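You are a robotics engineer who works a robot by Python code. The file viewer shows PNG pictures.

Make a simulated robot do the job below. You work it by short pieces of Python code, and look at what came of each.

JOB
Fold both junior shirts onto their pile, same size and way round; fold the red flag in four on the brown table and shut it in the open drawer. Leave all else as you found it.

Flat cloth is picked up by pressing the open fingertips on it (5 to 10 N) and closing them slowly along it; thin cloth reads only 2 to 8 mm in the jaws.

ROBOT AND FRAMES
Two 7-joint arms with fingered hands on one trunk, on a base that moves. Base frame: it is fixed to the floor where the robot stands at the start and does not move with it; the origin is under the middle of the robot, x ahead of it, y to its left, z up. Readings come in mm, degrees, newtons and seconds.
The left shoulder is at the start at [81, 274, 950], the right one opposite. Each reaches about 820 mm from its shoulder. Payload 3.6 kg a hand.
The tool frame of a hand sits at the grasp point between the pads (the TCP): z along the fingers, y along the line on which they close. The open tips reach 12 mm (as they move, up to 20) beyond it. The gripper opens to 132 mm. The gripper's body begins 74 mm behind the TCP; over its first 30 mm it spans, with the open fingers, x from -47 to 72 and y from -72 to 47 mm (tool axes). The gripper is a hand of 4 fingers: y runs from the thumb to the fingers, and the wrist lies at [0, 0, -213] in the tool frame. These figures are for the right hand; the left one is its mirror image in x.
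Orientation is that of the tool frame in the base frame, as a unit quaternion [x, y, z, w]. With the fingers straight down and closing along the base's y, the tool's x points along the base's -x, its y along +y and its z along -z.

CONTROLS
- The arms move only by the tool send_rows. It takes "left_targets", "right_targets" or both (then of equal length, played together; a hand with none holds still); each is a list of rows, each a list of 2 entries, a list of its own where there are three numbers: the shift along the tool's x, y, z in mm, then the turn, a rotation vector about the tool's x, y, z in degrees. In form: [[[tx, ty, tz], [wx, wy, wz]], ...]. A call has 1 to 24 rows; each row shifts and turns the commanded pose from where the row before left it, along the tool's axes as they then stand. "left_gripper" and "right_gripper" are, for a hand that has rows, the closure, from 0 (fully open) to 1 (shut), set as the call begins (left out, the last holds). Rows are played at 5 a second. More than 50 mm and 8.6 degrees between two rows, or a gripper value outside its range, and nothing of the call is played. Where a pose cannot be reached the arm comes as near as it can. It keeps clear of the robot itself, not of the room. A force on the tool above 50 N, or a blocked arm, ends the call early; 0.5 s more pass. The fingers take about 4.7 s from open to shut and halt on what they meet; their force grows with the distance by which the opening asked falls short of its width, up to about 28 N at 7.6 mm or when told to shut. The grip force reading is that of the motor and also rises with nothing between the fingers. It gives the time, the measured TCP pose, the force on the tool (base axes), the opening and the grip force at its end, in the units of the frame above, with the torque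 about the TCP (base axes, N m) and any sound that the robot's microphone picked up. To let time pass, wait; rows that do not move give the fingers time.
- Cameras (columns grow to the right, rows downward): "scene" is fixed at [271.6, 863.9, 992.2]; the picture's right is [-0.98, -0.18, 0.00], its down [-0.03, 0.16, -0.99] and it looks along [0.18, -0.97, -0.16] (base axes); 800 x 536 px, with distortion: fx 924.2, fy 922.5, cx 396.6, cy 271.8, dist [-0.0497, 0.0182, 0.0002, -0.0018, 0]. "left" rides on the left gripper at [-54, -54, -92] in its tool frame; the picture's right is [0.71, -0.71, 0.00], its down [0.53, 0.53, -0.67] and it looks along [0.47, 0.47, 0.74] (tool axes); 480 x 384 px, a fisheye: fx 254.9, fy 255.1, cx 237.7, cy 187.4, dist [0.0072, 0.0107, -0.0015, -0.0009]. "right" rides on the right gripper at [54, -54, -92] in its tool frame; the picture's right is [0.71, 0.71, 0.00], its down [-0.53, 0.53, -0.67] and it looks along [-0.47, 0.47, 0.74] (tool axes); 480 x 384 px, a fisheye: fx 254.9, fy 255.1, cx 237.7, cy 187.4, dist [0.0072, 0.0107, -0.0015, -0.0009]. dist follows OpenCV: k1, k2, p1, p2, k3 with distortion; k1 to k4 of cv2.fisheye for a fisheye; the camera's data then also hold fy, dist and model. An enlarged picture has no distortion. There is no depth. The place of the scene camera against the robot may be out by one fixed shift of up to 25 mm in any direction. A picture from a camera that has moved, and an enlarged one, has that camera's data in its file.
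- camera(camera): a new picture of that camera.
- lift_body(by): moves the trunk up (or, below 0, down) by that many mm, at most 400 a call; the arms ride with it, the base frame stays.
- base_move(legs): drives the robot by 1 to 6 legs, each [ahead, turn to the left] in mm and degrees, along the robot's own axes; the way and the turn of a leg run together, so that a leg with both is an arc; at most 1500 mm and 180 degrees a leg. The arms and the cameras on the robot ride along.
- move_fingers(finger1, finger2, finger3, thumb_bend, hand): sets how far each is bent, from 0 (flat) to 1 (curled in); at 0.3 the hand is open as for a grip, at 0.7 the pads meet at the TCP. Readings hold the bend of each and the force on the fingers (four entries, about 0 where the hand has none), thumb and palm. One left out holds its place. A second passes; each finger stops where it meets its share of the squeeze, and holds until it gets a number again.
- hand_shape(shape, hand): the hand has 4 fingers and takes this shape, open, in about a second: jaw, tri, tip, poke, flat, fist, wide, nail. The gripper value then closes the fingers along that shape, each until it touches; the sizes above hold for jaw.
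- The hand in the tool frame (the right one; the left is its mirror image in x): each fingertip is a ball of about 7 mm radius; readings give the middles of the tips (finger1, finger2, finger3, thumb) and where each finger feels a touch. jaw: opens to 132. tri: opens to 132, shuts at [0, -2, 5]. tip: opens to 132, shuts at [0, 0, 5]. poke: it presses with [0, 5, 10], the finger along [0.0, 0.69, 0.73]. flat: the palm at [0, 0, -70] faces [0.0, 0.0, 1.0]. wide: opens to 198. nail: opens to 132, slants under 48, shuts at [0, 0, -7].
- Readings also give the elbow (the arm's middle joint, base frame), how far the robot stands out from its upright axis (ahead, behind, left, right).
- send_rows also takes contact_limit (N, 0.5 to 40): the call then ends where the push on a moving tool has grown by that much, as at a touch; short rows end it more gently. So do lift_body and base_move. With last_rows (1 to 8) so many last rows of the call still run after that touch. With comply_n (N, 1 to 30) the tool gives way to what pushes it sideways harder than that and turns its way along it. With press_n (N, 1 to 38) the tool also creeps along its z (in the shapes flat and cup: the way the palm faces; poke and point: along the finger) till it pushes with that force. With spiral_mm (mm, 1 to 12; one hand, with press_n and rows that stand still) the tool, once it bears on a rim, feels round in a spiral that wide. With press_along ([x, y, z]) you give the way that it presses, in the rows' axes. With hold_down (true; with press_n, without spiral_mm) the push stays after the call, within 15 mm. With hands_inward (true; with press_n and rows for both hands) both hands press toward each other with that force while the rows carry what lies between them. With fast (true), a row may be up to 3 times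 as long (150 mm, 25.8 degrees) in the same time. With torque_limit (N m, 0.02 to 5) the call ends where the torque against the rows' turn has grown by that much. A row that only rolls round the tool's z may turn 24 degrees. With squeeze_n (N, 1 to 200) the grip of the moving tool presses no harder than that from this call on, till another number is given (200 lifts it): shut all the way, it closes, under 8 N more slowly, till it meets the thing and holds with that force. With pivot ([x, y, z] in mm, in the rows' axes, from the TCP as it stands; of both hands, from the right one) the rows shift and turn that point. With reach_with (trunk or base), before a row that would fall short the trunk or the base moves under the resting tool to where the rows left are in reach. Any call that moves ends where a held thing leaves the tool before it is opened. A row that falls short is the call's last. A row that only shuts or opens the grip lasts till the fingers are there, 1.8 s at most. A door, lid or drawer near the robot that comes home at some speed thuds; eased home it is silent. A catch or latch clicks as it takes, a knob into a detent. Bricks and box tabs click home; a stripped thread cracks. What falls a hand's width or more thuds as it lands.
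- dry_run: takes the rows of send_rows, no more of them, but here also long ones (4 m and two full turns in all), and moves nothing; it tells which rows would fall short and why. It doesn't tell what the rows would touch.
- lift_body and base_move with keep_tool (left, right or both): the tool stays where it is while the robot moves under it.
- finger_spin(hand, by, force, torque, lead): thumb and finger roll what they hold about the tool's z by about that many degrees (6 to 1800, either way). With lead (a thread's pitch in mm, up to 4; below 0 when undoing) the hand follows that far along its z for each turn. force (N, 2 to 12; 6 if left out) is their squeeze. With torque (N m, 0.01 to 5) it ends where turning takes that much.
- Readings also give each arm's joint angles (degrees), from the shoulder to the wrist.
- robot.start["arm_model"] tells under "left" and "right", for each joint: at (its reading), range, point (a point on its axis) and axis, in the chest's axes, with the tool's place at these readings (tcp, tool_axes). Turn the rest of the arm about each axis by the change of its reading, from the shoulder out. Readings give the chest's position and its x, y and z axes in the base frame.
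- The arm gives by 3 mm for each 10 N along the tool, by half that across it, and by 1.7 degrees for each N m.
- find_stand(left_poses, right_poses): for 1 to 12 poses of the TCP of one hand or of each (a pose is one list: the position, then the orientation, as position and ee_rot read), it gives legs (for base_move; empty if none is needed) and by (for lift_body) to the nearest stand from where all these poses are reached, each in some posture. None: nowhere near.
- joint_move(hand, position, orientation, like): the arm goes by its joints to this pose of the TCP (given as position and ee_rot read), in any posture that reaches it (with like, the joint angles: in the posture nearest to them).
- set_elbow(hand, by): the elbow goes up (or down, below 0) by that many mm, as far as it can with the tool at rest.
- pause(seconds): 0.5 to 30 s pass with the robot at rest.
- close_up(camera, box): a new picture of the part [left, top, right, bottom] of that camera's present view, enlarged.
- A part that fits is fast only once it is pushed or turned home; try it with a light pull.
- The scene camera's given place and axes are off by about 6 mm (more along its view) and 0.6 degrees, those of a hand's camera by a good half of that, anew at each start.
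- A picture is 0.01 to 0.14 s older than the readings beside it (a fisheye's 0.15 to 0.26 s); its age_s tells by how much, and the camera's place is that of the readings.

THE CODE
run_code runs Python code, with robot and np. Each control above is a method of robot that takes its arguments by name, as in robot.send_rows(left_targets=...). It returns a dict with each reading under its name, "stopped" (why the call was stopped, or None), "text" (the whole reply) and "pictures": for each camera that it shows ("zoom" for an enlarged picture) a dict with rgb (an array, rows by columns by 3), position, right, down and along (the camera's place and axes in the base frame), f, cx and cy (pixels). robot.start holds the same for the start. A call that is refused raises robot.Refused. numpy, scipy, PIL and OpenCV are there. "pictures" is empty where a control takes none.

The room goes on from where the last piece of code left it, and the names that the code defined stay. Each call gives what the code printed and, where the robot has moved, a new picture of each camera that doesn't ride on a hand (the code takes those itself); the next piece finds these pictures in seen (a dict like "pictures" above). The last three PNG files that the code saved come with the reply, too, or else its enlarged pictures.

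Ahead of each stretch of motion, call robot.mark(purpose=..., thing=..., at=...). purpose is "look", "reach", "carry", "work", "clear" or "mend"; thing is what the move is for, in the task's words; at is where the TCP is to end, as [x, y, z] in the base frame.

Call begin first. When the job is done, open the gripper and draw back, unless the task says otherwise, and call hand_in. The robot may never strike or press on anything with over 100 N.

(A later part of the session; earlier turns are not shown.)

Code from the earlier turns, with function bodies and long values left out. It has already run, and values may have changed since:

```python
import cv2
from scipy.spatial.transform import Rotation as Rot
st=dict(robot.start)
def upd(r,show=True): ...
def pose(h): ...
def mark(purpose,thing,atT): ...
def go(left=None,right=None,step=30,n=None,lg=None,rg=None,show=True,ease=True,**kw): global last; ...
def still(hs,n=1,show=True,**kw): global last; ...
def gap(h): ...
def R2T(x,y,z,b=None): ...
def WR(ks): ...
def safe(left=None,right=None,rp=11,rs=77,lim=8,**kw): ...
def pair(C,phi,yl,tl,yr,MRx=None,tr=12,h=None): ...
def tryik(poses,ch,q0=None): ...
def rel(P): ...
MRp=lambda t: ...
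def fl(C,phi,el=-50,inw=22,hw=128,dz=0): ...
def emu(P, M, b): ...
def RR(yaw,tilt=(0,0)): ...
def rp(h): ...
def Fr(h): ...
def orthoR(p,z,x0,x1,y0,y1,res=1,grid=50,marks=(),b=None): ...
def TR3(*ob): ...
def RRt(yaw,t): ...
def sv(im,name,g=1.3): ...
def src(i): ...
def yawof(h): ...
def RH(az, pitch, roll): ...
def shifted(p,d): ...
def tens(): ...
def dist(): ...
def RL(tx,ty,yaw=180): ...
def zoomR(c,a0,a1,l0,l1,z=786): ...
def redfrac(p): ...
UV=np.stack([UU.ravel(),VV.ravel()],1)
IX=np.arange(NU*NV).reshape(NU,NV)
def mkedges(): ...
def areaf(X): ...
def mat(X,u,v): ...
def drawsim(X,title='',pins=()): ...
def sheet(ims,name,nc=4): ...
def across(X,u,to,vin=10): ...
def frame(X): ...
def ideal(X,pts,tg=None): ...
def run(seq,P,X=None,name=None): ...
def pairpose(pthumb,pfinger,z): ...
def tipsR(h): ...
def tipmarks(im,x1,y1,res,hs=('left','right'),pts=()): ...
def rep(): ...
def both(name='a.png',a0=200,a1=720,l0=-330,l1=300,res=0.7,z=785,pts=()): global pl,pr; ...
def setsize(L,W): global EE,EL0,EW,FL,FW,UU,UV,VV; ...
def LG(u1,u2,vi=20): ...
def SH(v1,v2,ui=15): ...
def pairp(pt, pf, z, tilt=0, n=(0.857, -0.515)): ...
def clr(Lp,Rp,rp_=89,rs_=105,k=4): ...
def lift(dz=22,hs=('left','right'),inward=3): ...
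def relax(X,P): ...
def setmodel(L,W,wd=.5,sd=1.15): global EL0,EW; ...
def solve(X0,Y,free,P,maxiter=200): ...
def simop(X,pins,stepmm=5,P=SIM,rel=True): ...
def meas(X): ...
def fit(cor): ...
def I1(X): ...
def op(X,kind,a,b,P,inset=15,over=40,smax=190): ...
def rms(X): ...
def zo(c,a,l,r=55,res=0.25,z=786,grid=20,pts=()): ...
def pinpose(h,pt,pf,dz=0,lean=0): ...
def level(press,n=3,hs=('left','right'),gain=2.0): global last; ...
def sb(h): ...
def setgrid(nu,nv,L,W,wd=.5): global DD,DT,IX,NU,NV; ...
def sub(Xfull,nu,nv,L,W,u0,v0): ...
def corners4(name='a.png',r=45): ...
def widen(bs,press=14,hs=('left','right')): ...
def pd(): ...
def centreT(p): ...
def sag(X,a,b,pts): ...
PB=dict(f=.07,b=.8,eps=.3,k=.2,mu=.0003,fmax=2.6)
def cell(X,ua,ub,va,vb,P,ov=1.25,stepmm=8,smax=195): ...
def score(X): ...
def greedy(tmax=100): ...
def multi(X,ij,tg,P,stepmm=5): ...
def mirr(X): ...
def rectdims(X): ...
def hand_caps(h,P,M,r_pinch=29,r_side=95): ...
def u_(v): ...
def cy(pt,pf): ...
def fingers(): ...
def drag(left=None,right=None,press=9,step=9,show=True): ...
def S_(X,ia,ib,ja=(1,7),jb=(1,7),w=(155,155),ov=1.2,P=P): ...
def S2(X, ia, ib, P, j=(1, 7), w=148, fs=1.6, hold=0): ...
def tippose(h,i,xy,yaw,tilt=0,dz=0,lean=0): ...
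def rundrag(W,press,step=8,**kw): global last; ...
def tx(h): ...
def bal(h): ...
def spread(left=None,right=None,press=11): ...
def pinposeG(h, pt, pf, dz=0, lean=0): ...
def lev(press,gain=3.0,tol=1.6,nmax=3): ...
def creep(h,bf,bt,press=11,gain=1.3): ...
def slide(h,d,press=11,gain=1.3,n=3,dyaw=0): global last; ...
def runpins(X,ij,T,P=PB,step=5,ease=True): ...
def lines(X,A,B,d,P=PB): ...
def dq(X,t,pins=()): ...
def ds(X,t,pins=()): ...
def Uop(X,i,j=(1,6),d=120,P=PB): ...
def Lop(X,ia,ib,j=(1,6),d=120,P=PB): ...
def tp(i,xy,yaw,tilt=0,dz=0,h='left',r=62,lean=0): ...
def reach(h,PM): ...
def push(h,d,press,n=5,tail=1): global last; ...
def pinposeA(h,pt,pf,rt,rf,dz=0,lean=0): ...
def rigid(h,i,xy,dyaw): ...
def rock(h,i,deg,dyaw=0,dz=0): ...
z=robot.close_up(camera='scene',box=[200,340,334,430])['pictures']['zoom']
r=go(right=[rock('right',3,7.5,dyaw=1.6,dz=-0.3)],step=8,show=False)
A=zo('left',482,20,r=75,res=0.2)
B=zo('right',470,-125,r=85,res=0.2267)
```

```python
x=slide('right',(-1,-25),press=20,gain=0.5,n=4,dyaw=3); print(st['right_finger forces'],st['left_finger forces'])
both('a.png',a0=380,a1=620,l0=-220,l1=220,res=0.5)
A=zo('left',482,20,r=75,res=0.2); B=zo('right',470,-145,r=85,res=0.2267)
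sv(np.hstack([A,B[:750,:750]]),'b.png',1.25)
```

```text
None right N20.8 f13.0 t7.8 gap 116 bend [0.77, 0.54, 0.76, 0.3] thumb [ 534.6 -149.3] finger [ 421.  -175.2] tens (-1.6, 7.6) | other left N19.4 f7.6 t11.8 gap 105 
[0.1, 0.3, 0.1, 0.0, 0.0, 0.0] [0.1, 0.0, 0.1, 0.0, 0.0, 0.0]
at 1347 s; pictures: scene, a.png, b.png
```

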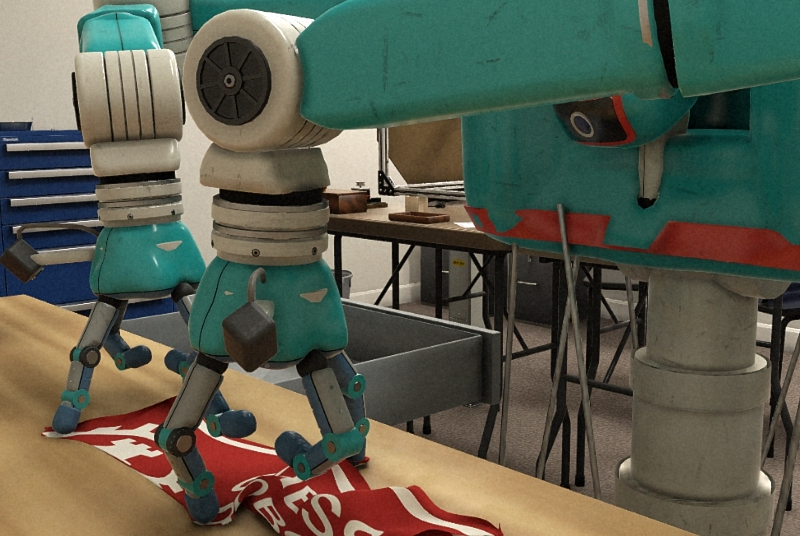

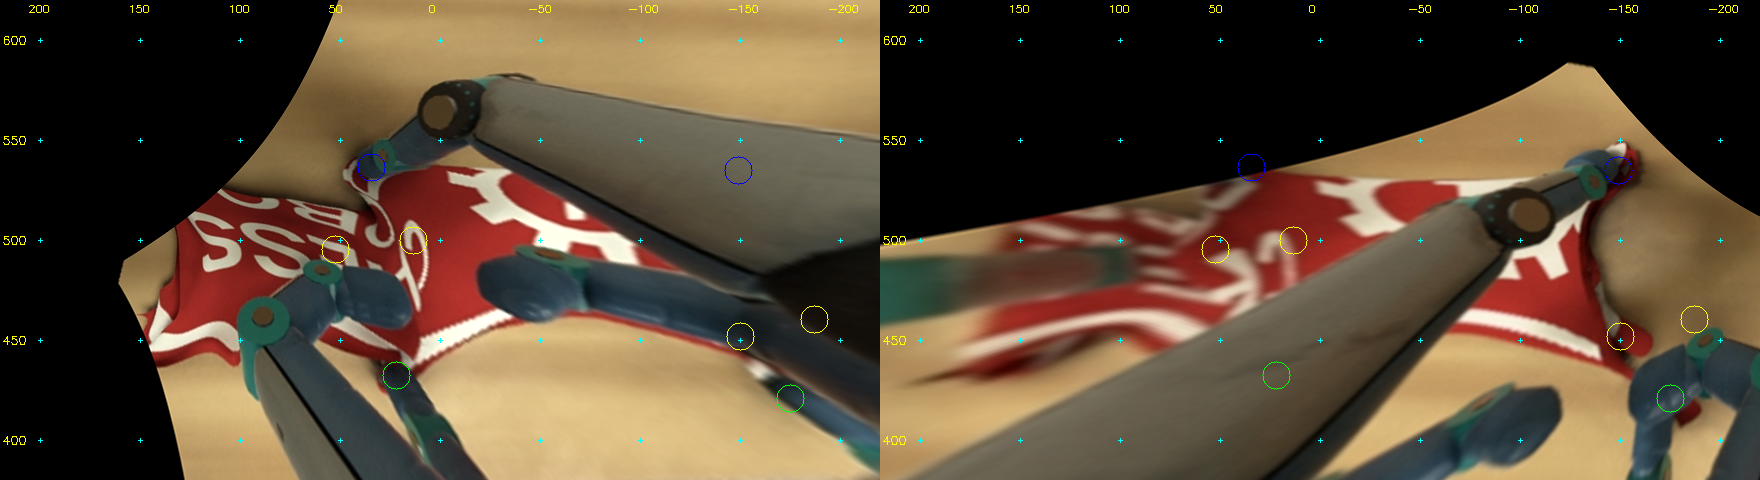

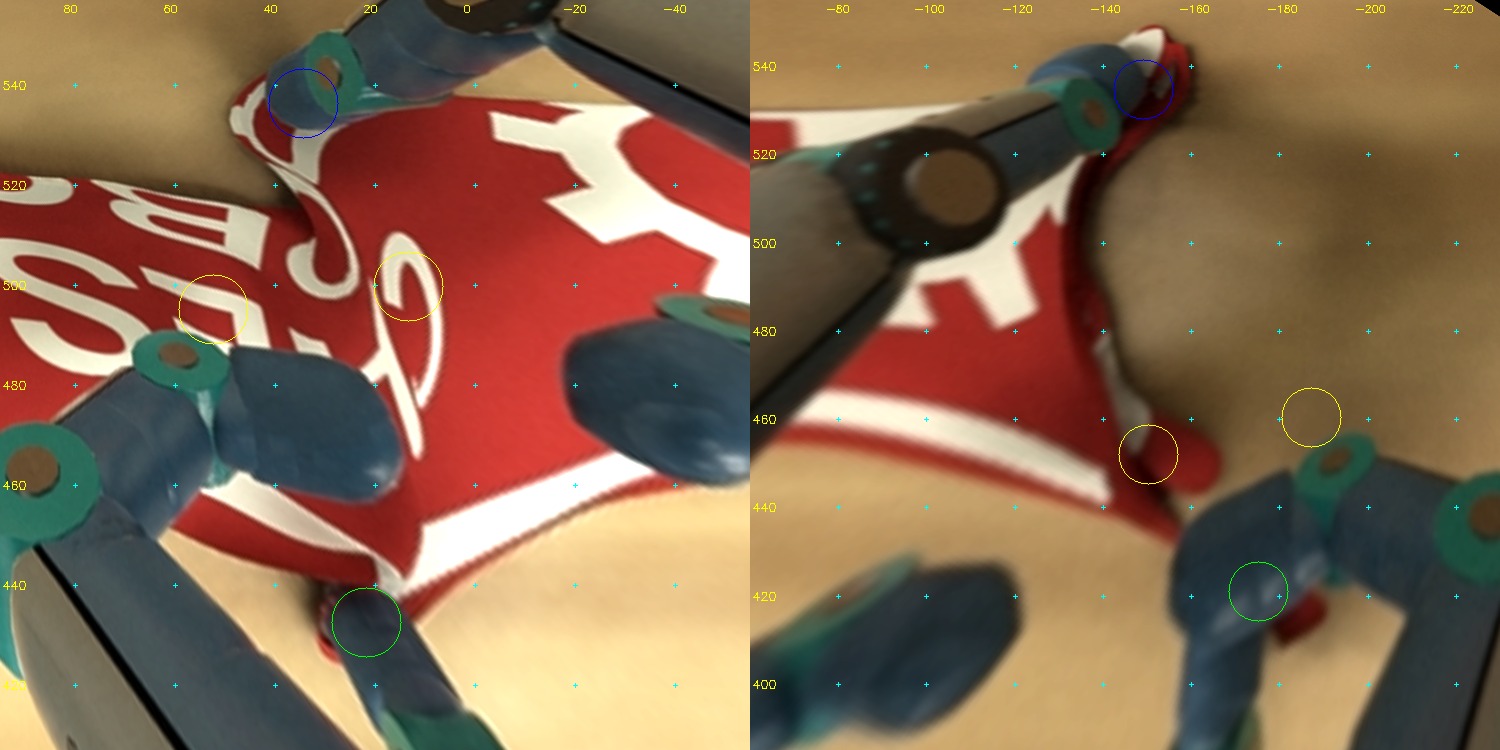

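```python
x=slide('left',(0,-13),press=13,gain=0.7,n=4); x=slide('left',(0,-5),press=8,gain=0.7,n=2); rep()
mark('reach','red flag',R2T(495,150,850))
P,M=pose('left'); r=go(left=[(P+[0,0,35],M)],step=12,show=False); print(r['stopped'],rp('left'))
if rp('left')[2]<820: P2,M=pose('left'); go(left=[(P+[0,0,35],M)],step=12,show=False)
r=safe(left=[(R2T(497,80,850),RR(186)),(R2T(500,165,852),RR(184))],**fingers())
both('a.png',a0=380,a1=620,l0=-220,l1=220,res=0.5)
sv(zo('left',490,135,r=80,res=0.2),'b.png',1.25)
```

```text
None left N11.9 f4.7 t7.2 gap 106 bend [0.76, 0.33, 0.77, 0.5] thumb [536.5  22.6] finger [431.1  10.8] tens (-3.1, 3.5) | other right N14.4 f7.6 t6.8 gap 117 
None left N8.4 f3.0 t5.4 gap 106 bend [0.76, 0.33, 0.77, 0.5] thumb [536.2  17.3] finger [431.1   4.8] tens (-2.5, 1.9) | other right N9.7 f4.6 t5.1 gap 117 b
None d 190.2 tens (-2.5, 1.9)
  left [497.5  13.5 793. ] yaw 186.8 F [-0.9  2.8  8.4] tq [-0.1  -0.02 -0.01] [0.0, 0.1, 0.0, 0.0, 0.0, 0.0] [0.76, 0.33, 0.77, 0.5] [[493.9, 35.7, 818.0], [431.1, 4.8, 788.3], [498.4, -3.5, 820.5], [536.2, 17.3, 788.3]]
  right [ 456.4 -172.2  794.3] yaw 192.8 F [0.4 1.9 9.7] tq [ 0.08 -0.23  0.04] [0.1, 0.0, 0.0, 0.1, 0.0, 0.0] [0.77, 0.52, 0.76, 0.3] [[461.7, -192.3, 819.9], [420.6, -180.1, 791.1], [453.3, -155.5, 822.2], [534.4, -154.7, 789.7]]
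stopped in row 3 (left hand): the held thing left the tool; the commanded pose is now the measured one [497.7  13.2 812.8]
n 6 hands (96.4, 'sideA', 'palm', 0) arms (133.2, 'palm', 'fore', 0) ik err 0.0 q end {'left': [80, 45, -73, 90, -93, 86, 65], 'right': [78, 49, -82, 99, -92, 74, 53]}
[4 rows] every row is in reach
t=1352.8 stop=None baseT=[-353.2  697.6   -0.8] chestz=1090.5
 left: T=[148.5 856.  851.7] z_ax=[ 0.  0. -1.] y_ax=[-1.   -0.06  0.  ] F=[-0.8  0.3  0.4] open=40.0 ff=0.0 q=[80, 45, -72, 91, -93, 86, 66]
 right: T=[102.1 518.6 795.4] z_ax=[-0.04  0.05 -1.  ] y_ax=[-0.98 -0.21  0.03] F=[-0.5 -0.2  3.6] open=71.0 ff=0.1 q=[78, 49, -82, 99, -92, 74, 53]
  >> stops so far: 2, the hardest at 73 N
at 1353 s; pictures: scene, a.png, b.png
```

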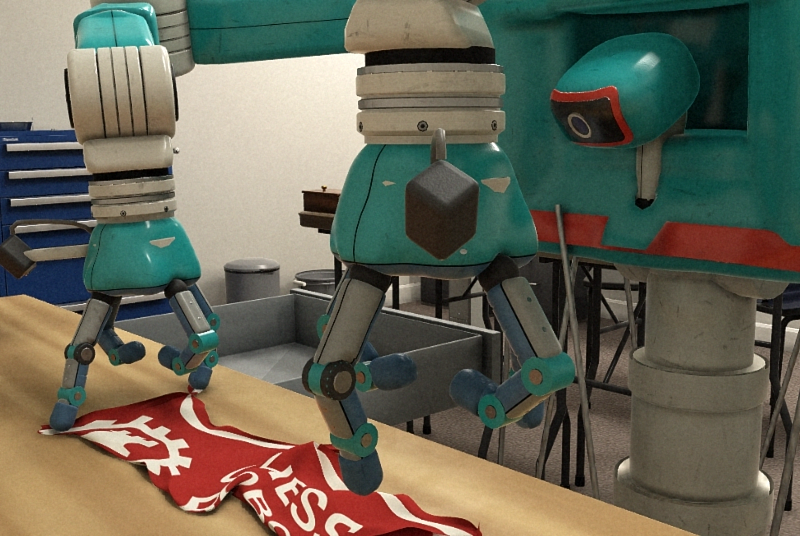

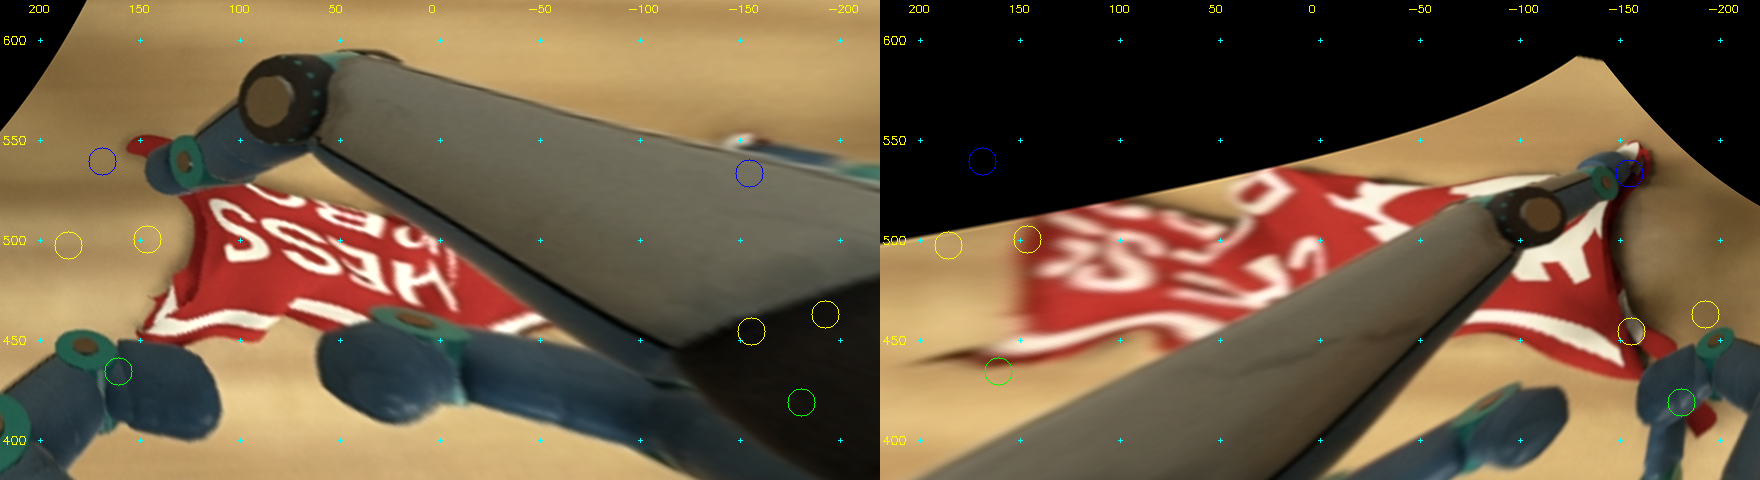

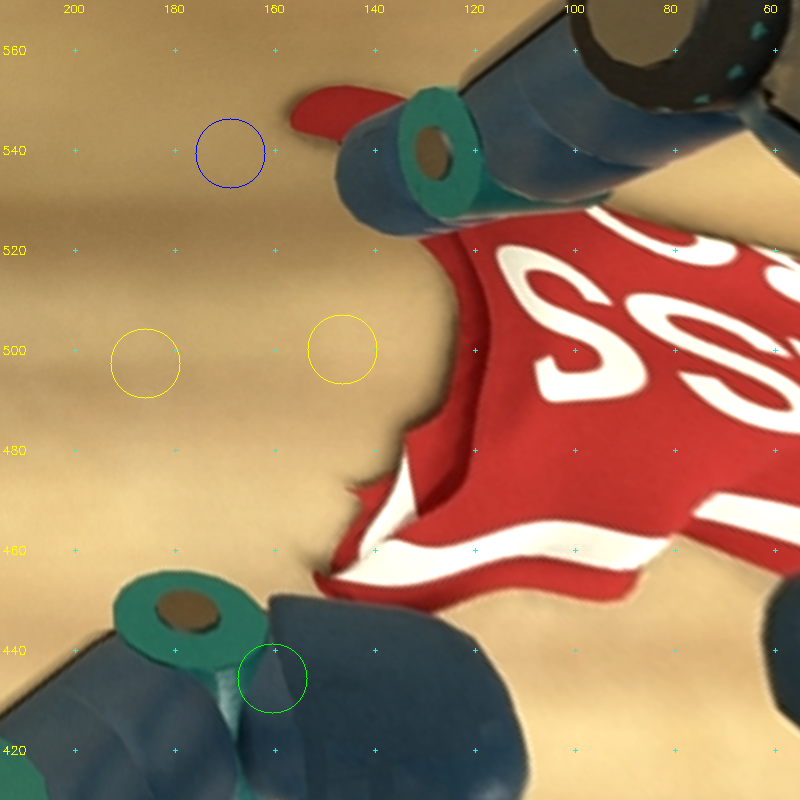

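```python
mark('reach','red flag',R2T(505,141,794))
upd(robot.move_fingers(finger2=0.445,hand='left'),False); print(gap('left'))
L1=pinpose('left',(545.5,143),(457,138),dz=18)
r=safe(left=[L1],**fingers(),show=False)
sv(zo('left',495,135,r=75,res=0.2),'b.png',1.25)
```

```text
89.6
n 2 hands (190.4, 'sideA', 'sideB', 1) arms (237.4, 'wrist', 'fore', 1) ik err 0.0 q end {'left': [78, 39, -75, 85, -96, 83, 64], 'right': [78, 49, -82, 99, -92, 74, 53]}
[2 rows] every row is in reach
at 1355 s; pictures: scene, b.png
```

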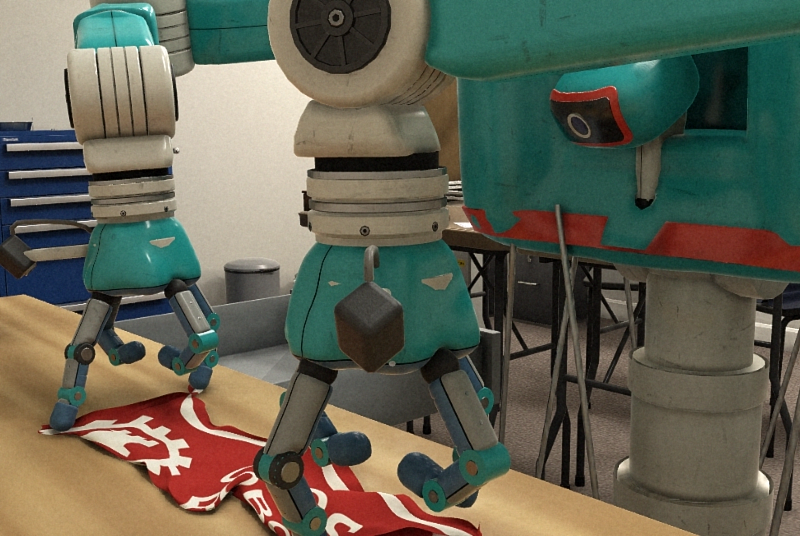

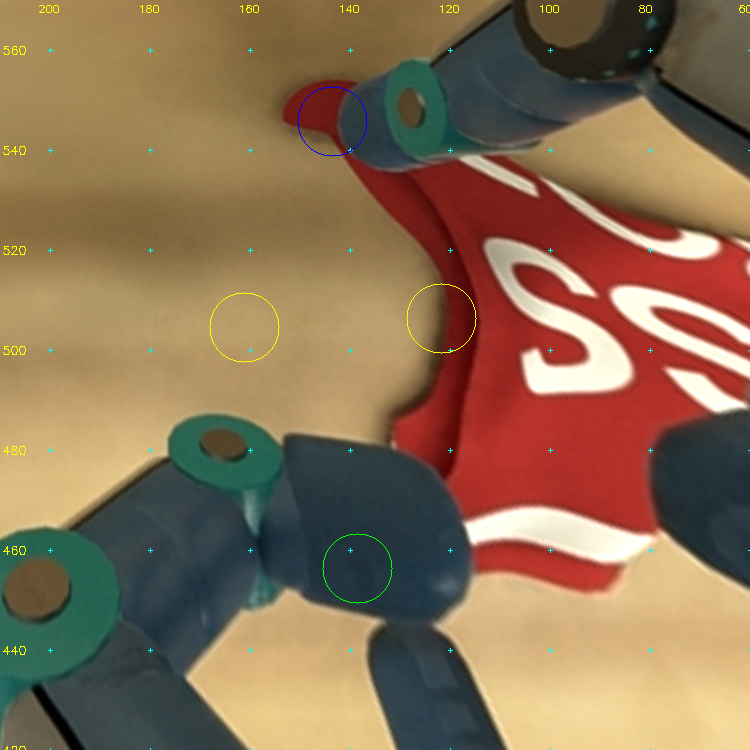

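```python
L1=pinpose('left',(547.5,139),(458.5,135),dz=4); go(left=[L1],step=10,show=False)
mark('work','red flag',R2T(498,205,794))
still(['left','right'],3,show=False,press_n=10); level(15,3,gain=0.9); level(18,3,gain=0.7); print(sb('left'),'|',sb('right'),st['left_finger forces'],st['right_finger forces'])
if max(st['left_finger forces'][:4]+st['right_finger forces'][:4])<1.5 and min(bal(h)[k] for h in('left','right') for k in('finger','thumb'))>5:
    x=slide('left',(-3,56),press=18,gain=0.6,n=9,dyaw=2)
both('a.png',a0=380,a1=620,l0=-220,l1=240,res=0.52)
```

```text
left N17.1 f8.8 t8.3 gap 91 bend [0.76, 0.44, 0.77, 0.5] | right N18.5 f11.2 t7.3 gap 119 bend [0.77, 0.5, 0.76, 0.3] [0.1, 0.1, 0.0, 0.0, 0.0, 0.1] [0.1, 0.1, 0.0, 0.0, 0.0, 0.0]
None left N18.7 f9.7 t9.0 gap 89 bend [0.76, 0.44, 0.77, 0.5] thumb [542.9 189.5] finger [453.8 183.2] tens (5.6, -3.4) | other right N18.3 f10.7 t7.6 gap 119
at 1360 s; pictures: scene, a.png
```

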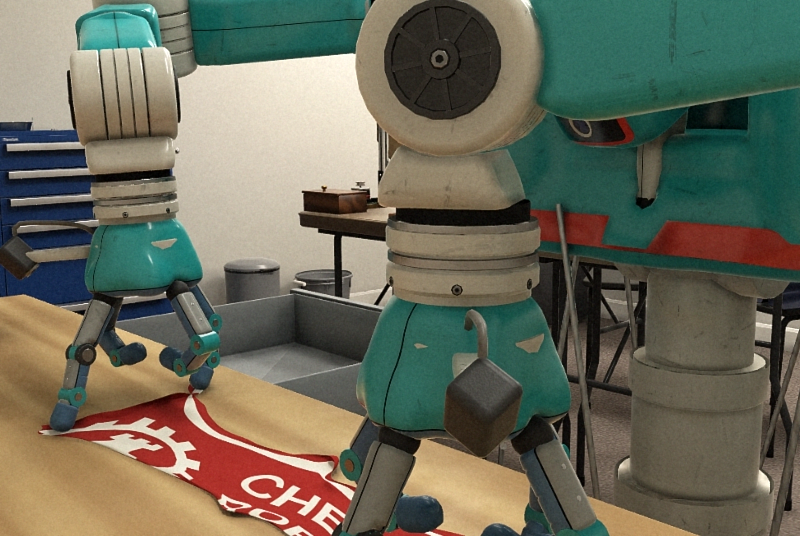

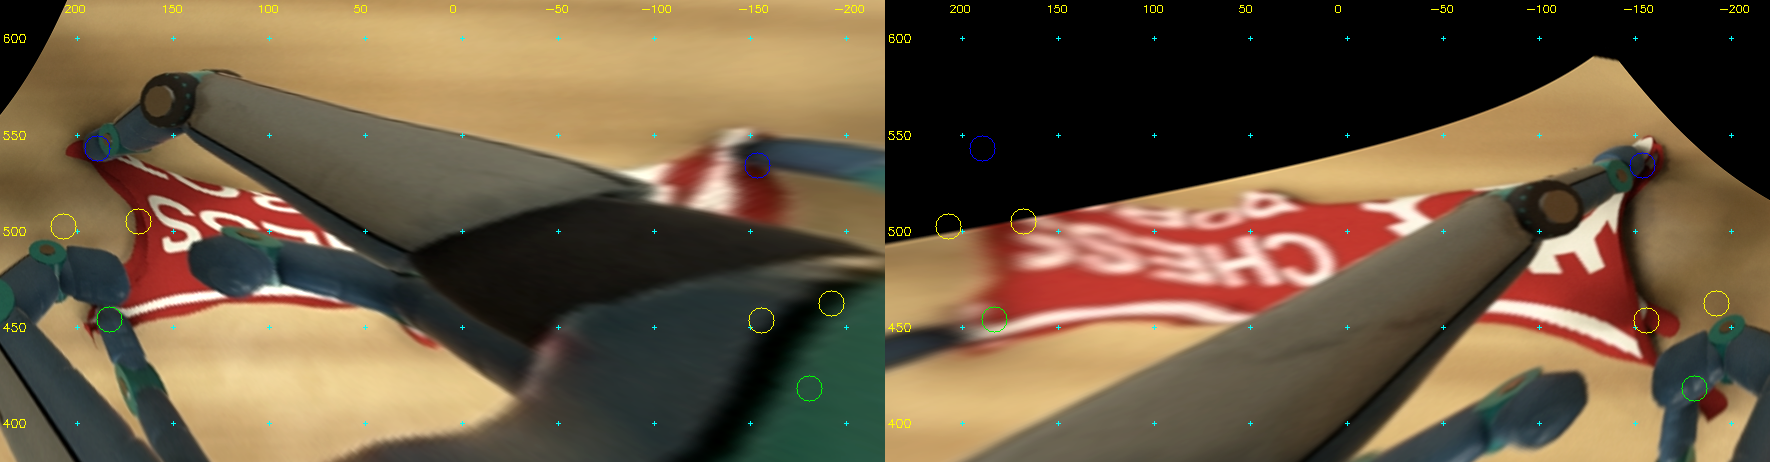

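```python
setgrid(11,8,225,150)
def q0(L,W,ends=(85,105)):
    u=UV[:,0]/225; v=UV[:,1]/150-0.5; w=W+(ends[0]-W)*np.exp(-u/0.12)+(ends[1]-W)*np.exp(-(1-u)/0.12)
    return np.stack([490-v*w,u*L-15*(1-4*v*v)*u**4+10],1)
def stats(X):
    r=cv2.minAreaRect(X.astype(np.float32))[1]; return 'A%.2f bb%dx%d f%.2f'%(areaf(X),max(r),min(r),areaf(X)*225*150/r[0]/r[1])
def Wop(X,I,j,d,P):
    ij=[(i,j[0]) for i in I]+[(i,j[1]) for i in I]; p=X[[IX[a] for a in ij]]; n=len(I); T=p.copy(); T[:n,0]+=d/2; T[n:,0]-=d/2
    return runpins(X,ij,T,P)
P=dict(PB,fmax=2.6); ims=[]
for L,W in ((180,62),(205,52)):
    X0=q0(L,W); print('start',stats(X0)); ims.append(dq(X0,stats(X0)))
    for j in ((0,7),(0,6),(1,6)):
        for nm,ops in (('W37',[((3,7),30)]),('W37',[((3,7),45)]),('W28',[((2,8),45)]),('W159',[((1,5,9),40)]),('W258',[((2,5,8),45)]),('U5U2U8',[((5,),40),((2,),25),((8,),25)]),('W14+69',[((1,4),35),((6,9),35)])):
            X=X0
            for I,d in ops: X,F,pp=Wop(X,I,j,d,P)
            print(L,j,nm,[o[1] for o in ops],stats(X),F.max())
            if j==(0,6): ims.append(dq(X,nm+stats(X),pp))
sheet(ims,'a.png',4)
```

```text
start A0.34 bb179x105 f0.62
180 (0, 7) W37 [30] A0.36 bb170x104 f0.68 0.4
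180 (0, 7) W37 [45] A0.36 bb159x109 f0.69 0.5
180 (0, 7) W28 [45] A0.36 bb165x114 f0.64 0.6
180 (0, 7) W159 [40] A0.40 bb174x119 f0.64 0.6
180 (0, 7) W258 [45] A0.40 bb163x114 f0.72 0.5
180 (0, 7) U5U2U8 [40, 25, 25] A0.31 bb143x103 f0.70 0.3
180 (0, 7) W14+69 [35, 35] A0.38 bb161x114 f0.69 0.4
180 (0, 6) W37 [30] A0.35 bb174x102 f0.65 0.4
180 (0, 6) W37 [45] A0.34 bb167x100 f0.68 0.6
180 (0, 6) W28 [45] A0.34 bb174x104 f0.63 0.7
180 (0, 6) W159 [40] A0.38 bb182x107 f0.64 0.7
180 (0, 6) W258 [45] A0.37 bb172x104 f0.70 0.6
180 (0, 6) U5U2U8 [40, 25, 25] A0.29 bb151x98 f0.66 0.3
180 (0, 6) W14+69 [35, 35] A0.35 bb171x103 f0.67 0.5
180 (1, 6) W37 [30] A0.33 bb171x101 f0.65 0.4
180 (1, 6) W37 [45] A0.32 bb163x91 f0.72 0.7
180 (1, 6) W28 [45] A0.32 bb169x94 f0.67 0.7
180 (1, 6) W159 [40] A0.35 bb181x96 f0.68 0.7
180 (1, 6) W258 [45] A0.34 bb168x93 f0.73 0.6
180 (1, 6) U5U2U8 [40, 25, 25] A0.25 bb138x93 f0.66 0.3
180 (1, 6) W14+69 [35, 35] A0.32 bb167x90 f0.71 0.5
start A0.35 bb205x105 f0.55
205 (0, 7) W37 [30] A0.38 bb191x107 f0.62 0.4
205 (0, 7) W37 [45] A0.39 bb181x107 f0.68 0.5
205 (0, 7) W28 [45] A0.39 bb186x106 f0.66 0.6
205 (0, 7) W159 [40] A0.43 bb199x114 f0.64 0.7
205 (0, 7) W258 [45] A0.44 bb186x106 f0.75 0.5
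205 (0, 7) U5U2U8 [40, 25, 25] A0.34 bb167x107 f0.64 0.3
205 (0, 7) W14+69 [35, 35] A0.42 bb187x109 f0.69 0.4
205 (0, 6) W37 [30] A0.37 bb194x107 f0.60 0.4
205 (0, 6) W37 [45] A0.37 bb185x105 f0.65 0.5
205 (0, 6) W28 [45] A0.37 bb190x104 f0.62 0.7
205 (0, 6) W159 [40] A0.41 bb205x106 f0.63 0.7
205 (0, 6) W258 [45] A0.41 bb190x103 f0.70 0.6
205 (0, 6) U5U2U8 [40, 25, 25] A0.32 bb171x105 f0.59 0.3
205 (0, 6) W14+69 [35, 35] A0.39 bb193x103 f0.66 0.4
205 (1, 6) W37 [30] A0.35 bb191x105 f0.59 0.5
205 (1, 6) W37 [45] A0.35 bb179x103 f0.64 0.6
205 (1, 6) W28 [45] A0.34 bb185x101 f0.61 0.7
205 (1, 6) W159 [40] A0.38 bb205x95 f0.65 0.7
205 (1, 6) W258 [45] A0.38 bb185x99 f0.69 0.6
205 (1, 6) U5U2U8 [40, 25, 25] A0.30 bb166x102 f0.59 0.3
205 (1, 6) W14+69 [35, 35] A0.36 bb192x92 f0.68 0.4
at 1360 s; pictures: a.png
```

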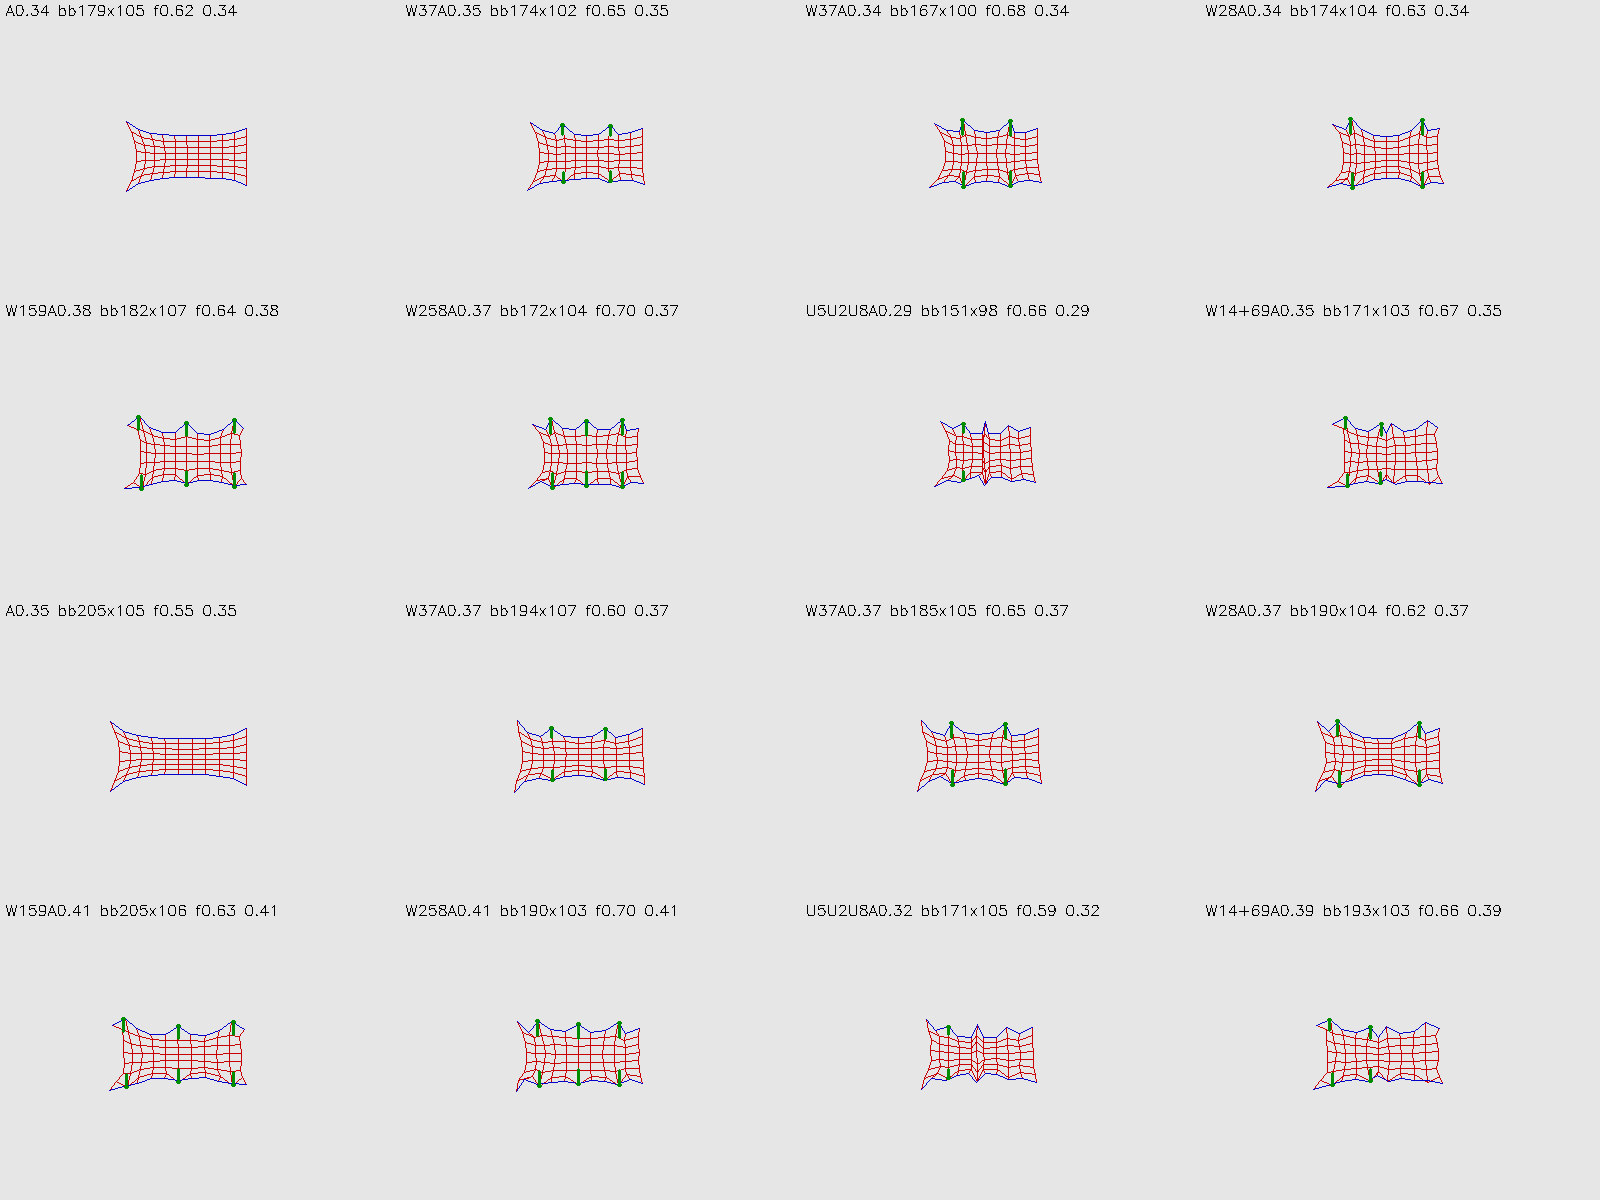

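```python
x=slide('left',(0,20),press=19,gain=0.6,n=4,dyaw=3); x=slide('right',(0,-16),press=19,gain=0.5,n=3,dyaw=-5); rep()
both('a.png',a0=380,a1=620,l0=-230,l1=250,res=0.55)
```

```text
None left N19.0 f9.7 t9.3 gap 89 bend [0.76, 0.44, 0.77, 0.5] thumb [541.8 211.1] finger [453.8 200.6] tens (6.7, -3.4) | other right N20.2 f11.1 t9.1 gap 120
None right N20.6 f12.1 t8.5 gap 119 bend [0.77, 0.51, 0.76, 0.3] thumb [ 535.3 -171.5] finger [ 417.6 -189.3] tens (6.9, 6.2) | other left N18.8 f10.1 t8.7 gap 88 b
None d 393.5 tens (6.9, 6.2)
  left [504. 207. 793.] yaw 187.3 F [-0.3 -6.9 18.8] tq [-0.16  0.18  0.13] [0.1, 0.0, 0.0, 0.1, 0.0, 0.1] [0.76, 0.44, 0.77, 0.5] [[500.7, 227.6, 819.5], [453.8, 201.1, 789.1], [505.5, 188.4, 819.3], [541.3, 211.6, 789.3]]
  right [ 455.8 -183.5  794. ] yaw 188.6 F [-1.7  6.5 20.6] tq [ 0.13 -0.19  0.16] [0.0, 0.2, 0.0, 0.0, 0.0, 0.0] [0.77, 0.51, 0.76, 0.3] [[459.5, -204.2, 819.5], [417.6, -189.3, 791.3], [453.8, -166.8, 822.1], [535.3, -171.5, 789.8]]
at 1363 s; pictures: scene, a.png
```

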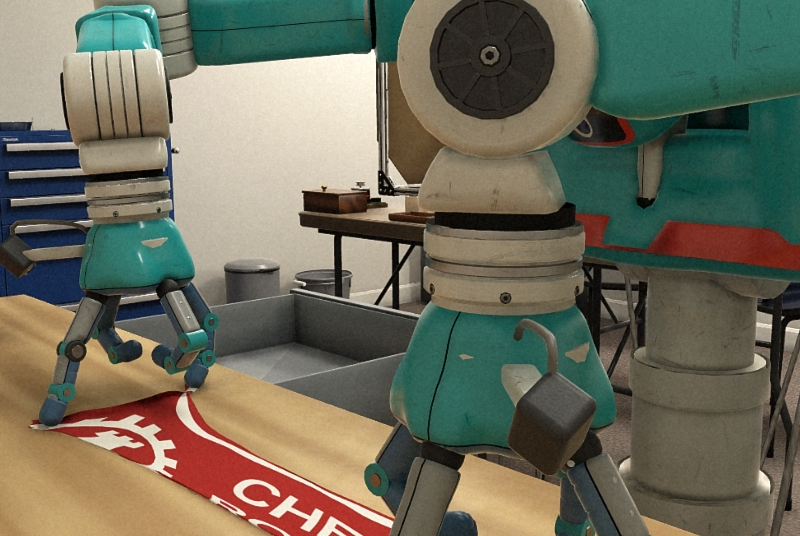

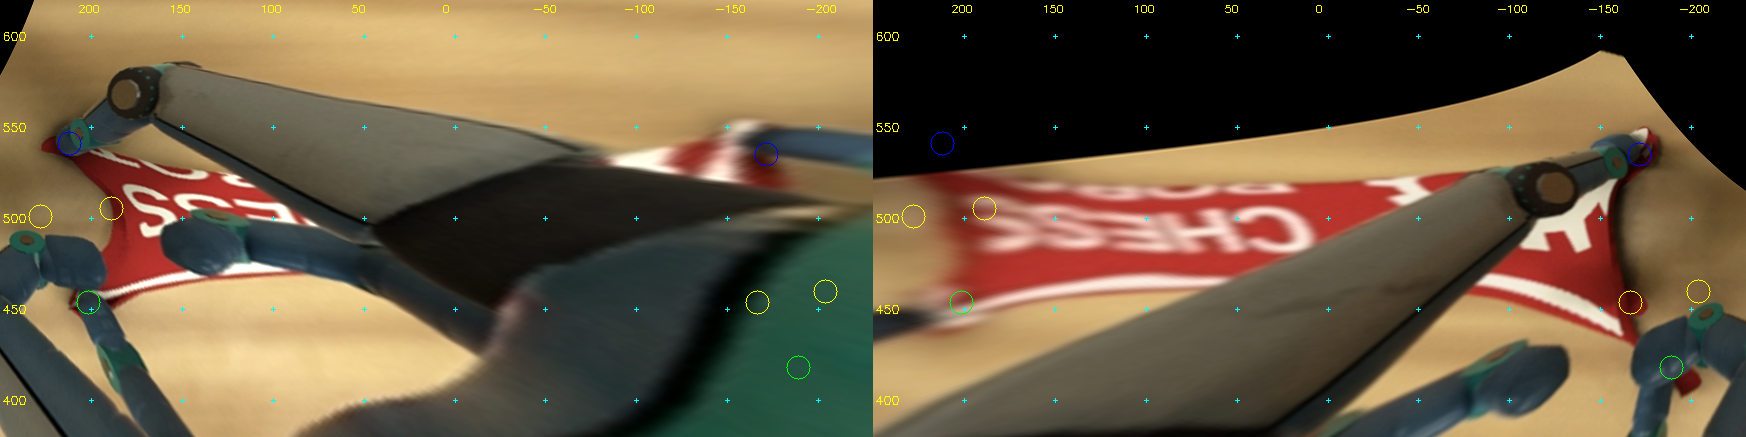

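```python
push(None,dict(left=(0,14),right=(0,-15)),21,n=4); rep()
both('a.png',a0=380,a1=620,l0=-240,l1=260,res=0.56)
A=zo('left',495,200,r=75,res=0.2); B=zo('right',475,-175,r=85,res=0.2267)
sv(np.hstack([A,B[:750,:750]]),'b.png',1.25)
```

```text
None L [[453.6, 213.1, 788.9], [540.7, 223.5, 789.6]] [-0.1 -9.6 19.7] R [[418.8, -202.8, 791.2], [536.2, -184.8, 790.2]] [-2.1  8.2 21.5]
None d 418.8 tens (9.6, 7.9)
  left [503.9 219.  792.9] yaw 187.4 F [-0.1 -9.6 19.7] tq [-0.19  0.24  0.16] [0.1, 0.1, 0.0, 0.1, 0.1, 0.0] [0.76, 0.44, 0.77, 0.5] [[500.5, 239.7, 819.2], [453.6, 213.1, 788.9], [505.3, 200.5, 819.3], [540.7, 223.5, 789.6]]
  right [ 456.  -197.   793.4] yaw 188.8 F [-2.1  8.2 21.5] tq [ 0.17 -0.31  0.23] [0.0, 0.3, 0.0, 0.0, 0.0, 0.0] [0.77, 0.52, 0.76, 0.3] [[459.7, -217.7, 818.9], [418.8, -202.8, 791.2], [453.9, -180.4, 821.5], [536.2, -184.8, 790.2]]
at 1364 s; pictures: scene, a.png, b.png
```

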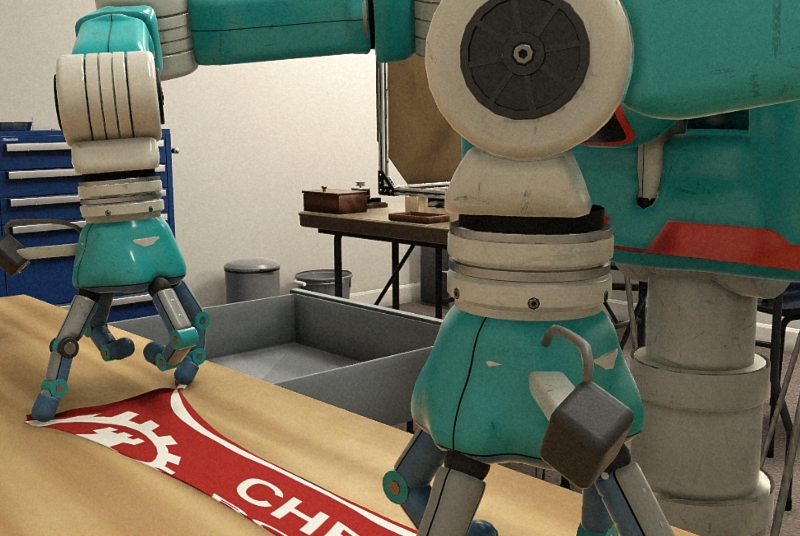

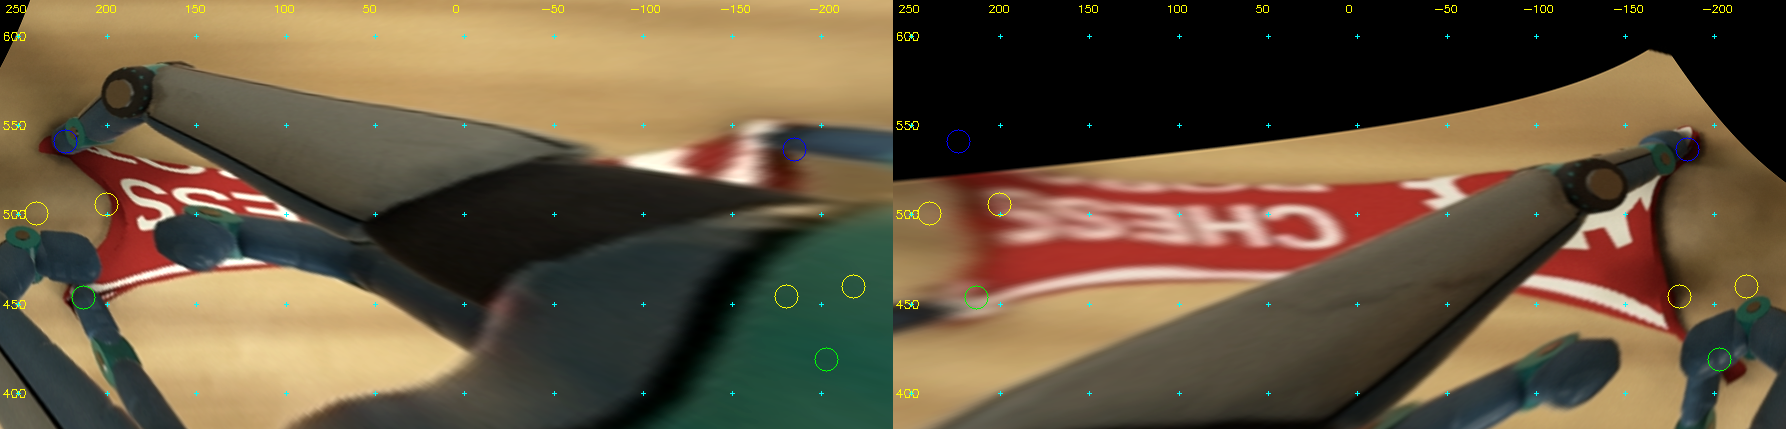

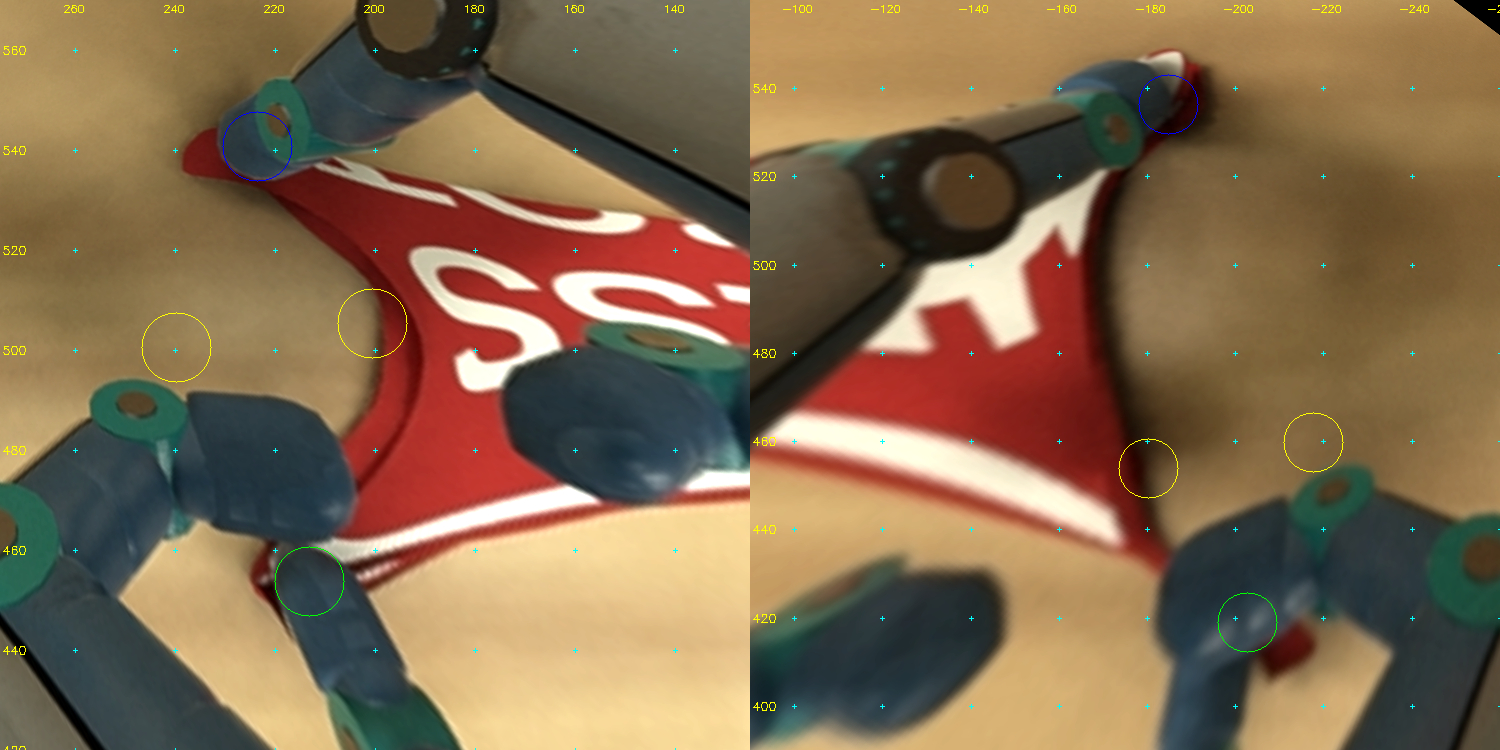

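```python
push(None,dict(left=(0,-13),right=(0,12)),13,n=4); push(None,dict(left=(0,-6),right=(0,6)),8,n=3); level(7,2,gain=0.7); rep()
mark('clear','red flag',R2T(500,205,835))
W={h:[(pose(h)[0]+[0,0,40],pose(h)[1])] for h in('left','right')}
r=go(**W,step=12,show=False)
if r['stopped']: r=go(**W,step=14,show=False)
rep(); both('a.png',a0=380,a1=620,l0=-240,l1=260,res=0.56)
```

```text
None L [[454.9, 207.6, 789.1], [540.8, 217.6, 789.0]] [-1.5  2.7 14.1] R [[419.4, -197.0, 791.1], [535.8, -181.2, 789.5]] [-1.1 -3.  14.8]
None L [[454.7, 201.8, 789.3], [542.5, 212.9, 787.3]] [-1.3  2.5  8.9] R [[416.8, -191.5, 791.1], [535.9, -176.1, 789.9]] [-0.6 -2.4  7.4]
None d 396.3 tens (-1.8, -2.4)
  left [503.4 207.5 793.5] yaw 187.5 F [-1.2  2.   6.9] tq [-0.05  0.02 -0.04] [0.0, 0.0, 0.1, 0.0, 0.1, 0.1] [0.76, 0.44, 0.77, 0.5] [[500.1, 227.7, 820.2], [454.8, 201.8, 789.4], [505.0, 188.6, 819.6], [542.6, 212.9, 787.4]]
  right [ 457.2 -186.1  794.6] yaw 187.7 F [-0.7 -2.3  7.6] tq [ 0.05 -0.38 -0.07] [0.1, 0.1, 0.0, 0.0, 0.1, 0.0] [0.77, 0.5, 0.76, 0.3] [[460.7, -206.5, 820.4], [416.9, -191.4, 791.1], [455.5, -169.0, 822.4], [536.0, -176.0, 789.9]]
None d 396.3 tens (-0.1, -0.6)
  left [503.4 207.6 833.5] yaw 187.5 F [-1.   0.2  0.4] tq [-0.03 -0.16  0.02] [0.0, 0.1, 0.0, 0.1, 0.0, 0.0] [0.76, 0.44, 0.77, 0.5] [[500.1, 227.8, 860.2], [453.7, 201.8, 828.9], [505.0, 188.6, 859.6], [542.7, 212.9, 827.5]]
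  right [ 457.1 -186.   834.7] yaw 188.0 F [-0.6 -0.5 -0.1] tq [ 0.06 -0.09 -0.02] [0.0, 0.1, 0.0, 0.0, 0.0, 0.1] [0.77, 0.49, 0.76, 0.3] [[460.7, -206.3, 860.5], [416.2, -191.9, 830.2], [455.4, -168.8, 862.5], [533.1, -175.1, 828.2]]
at 1369 s; pictures: scene, a.png
```

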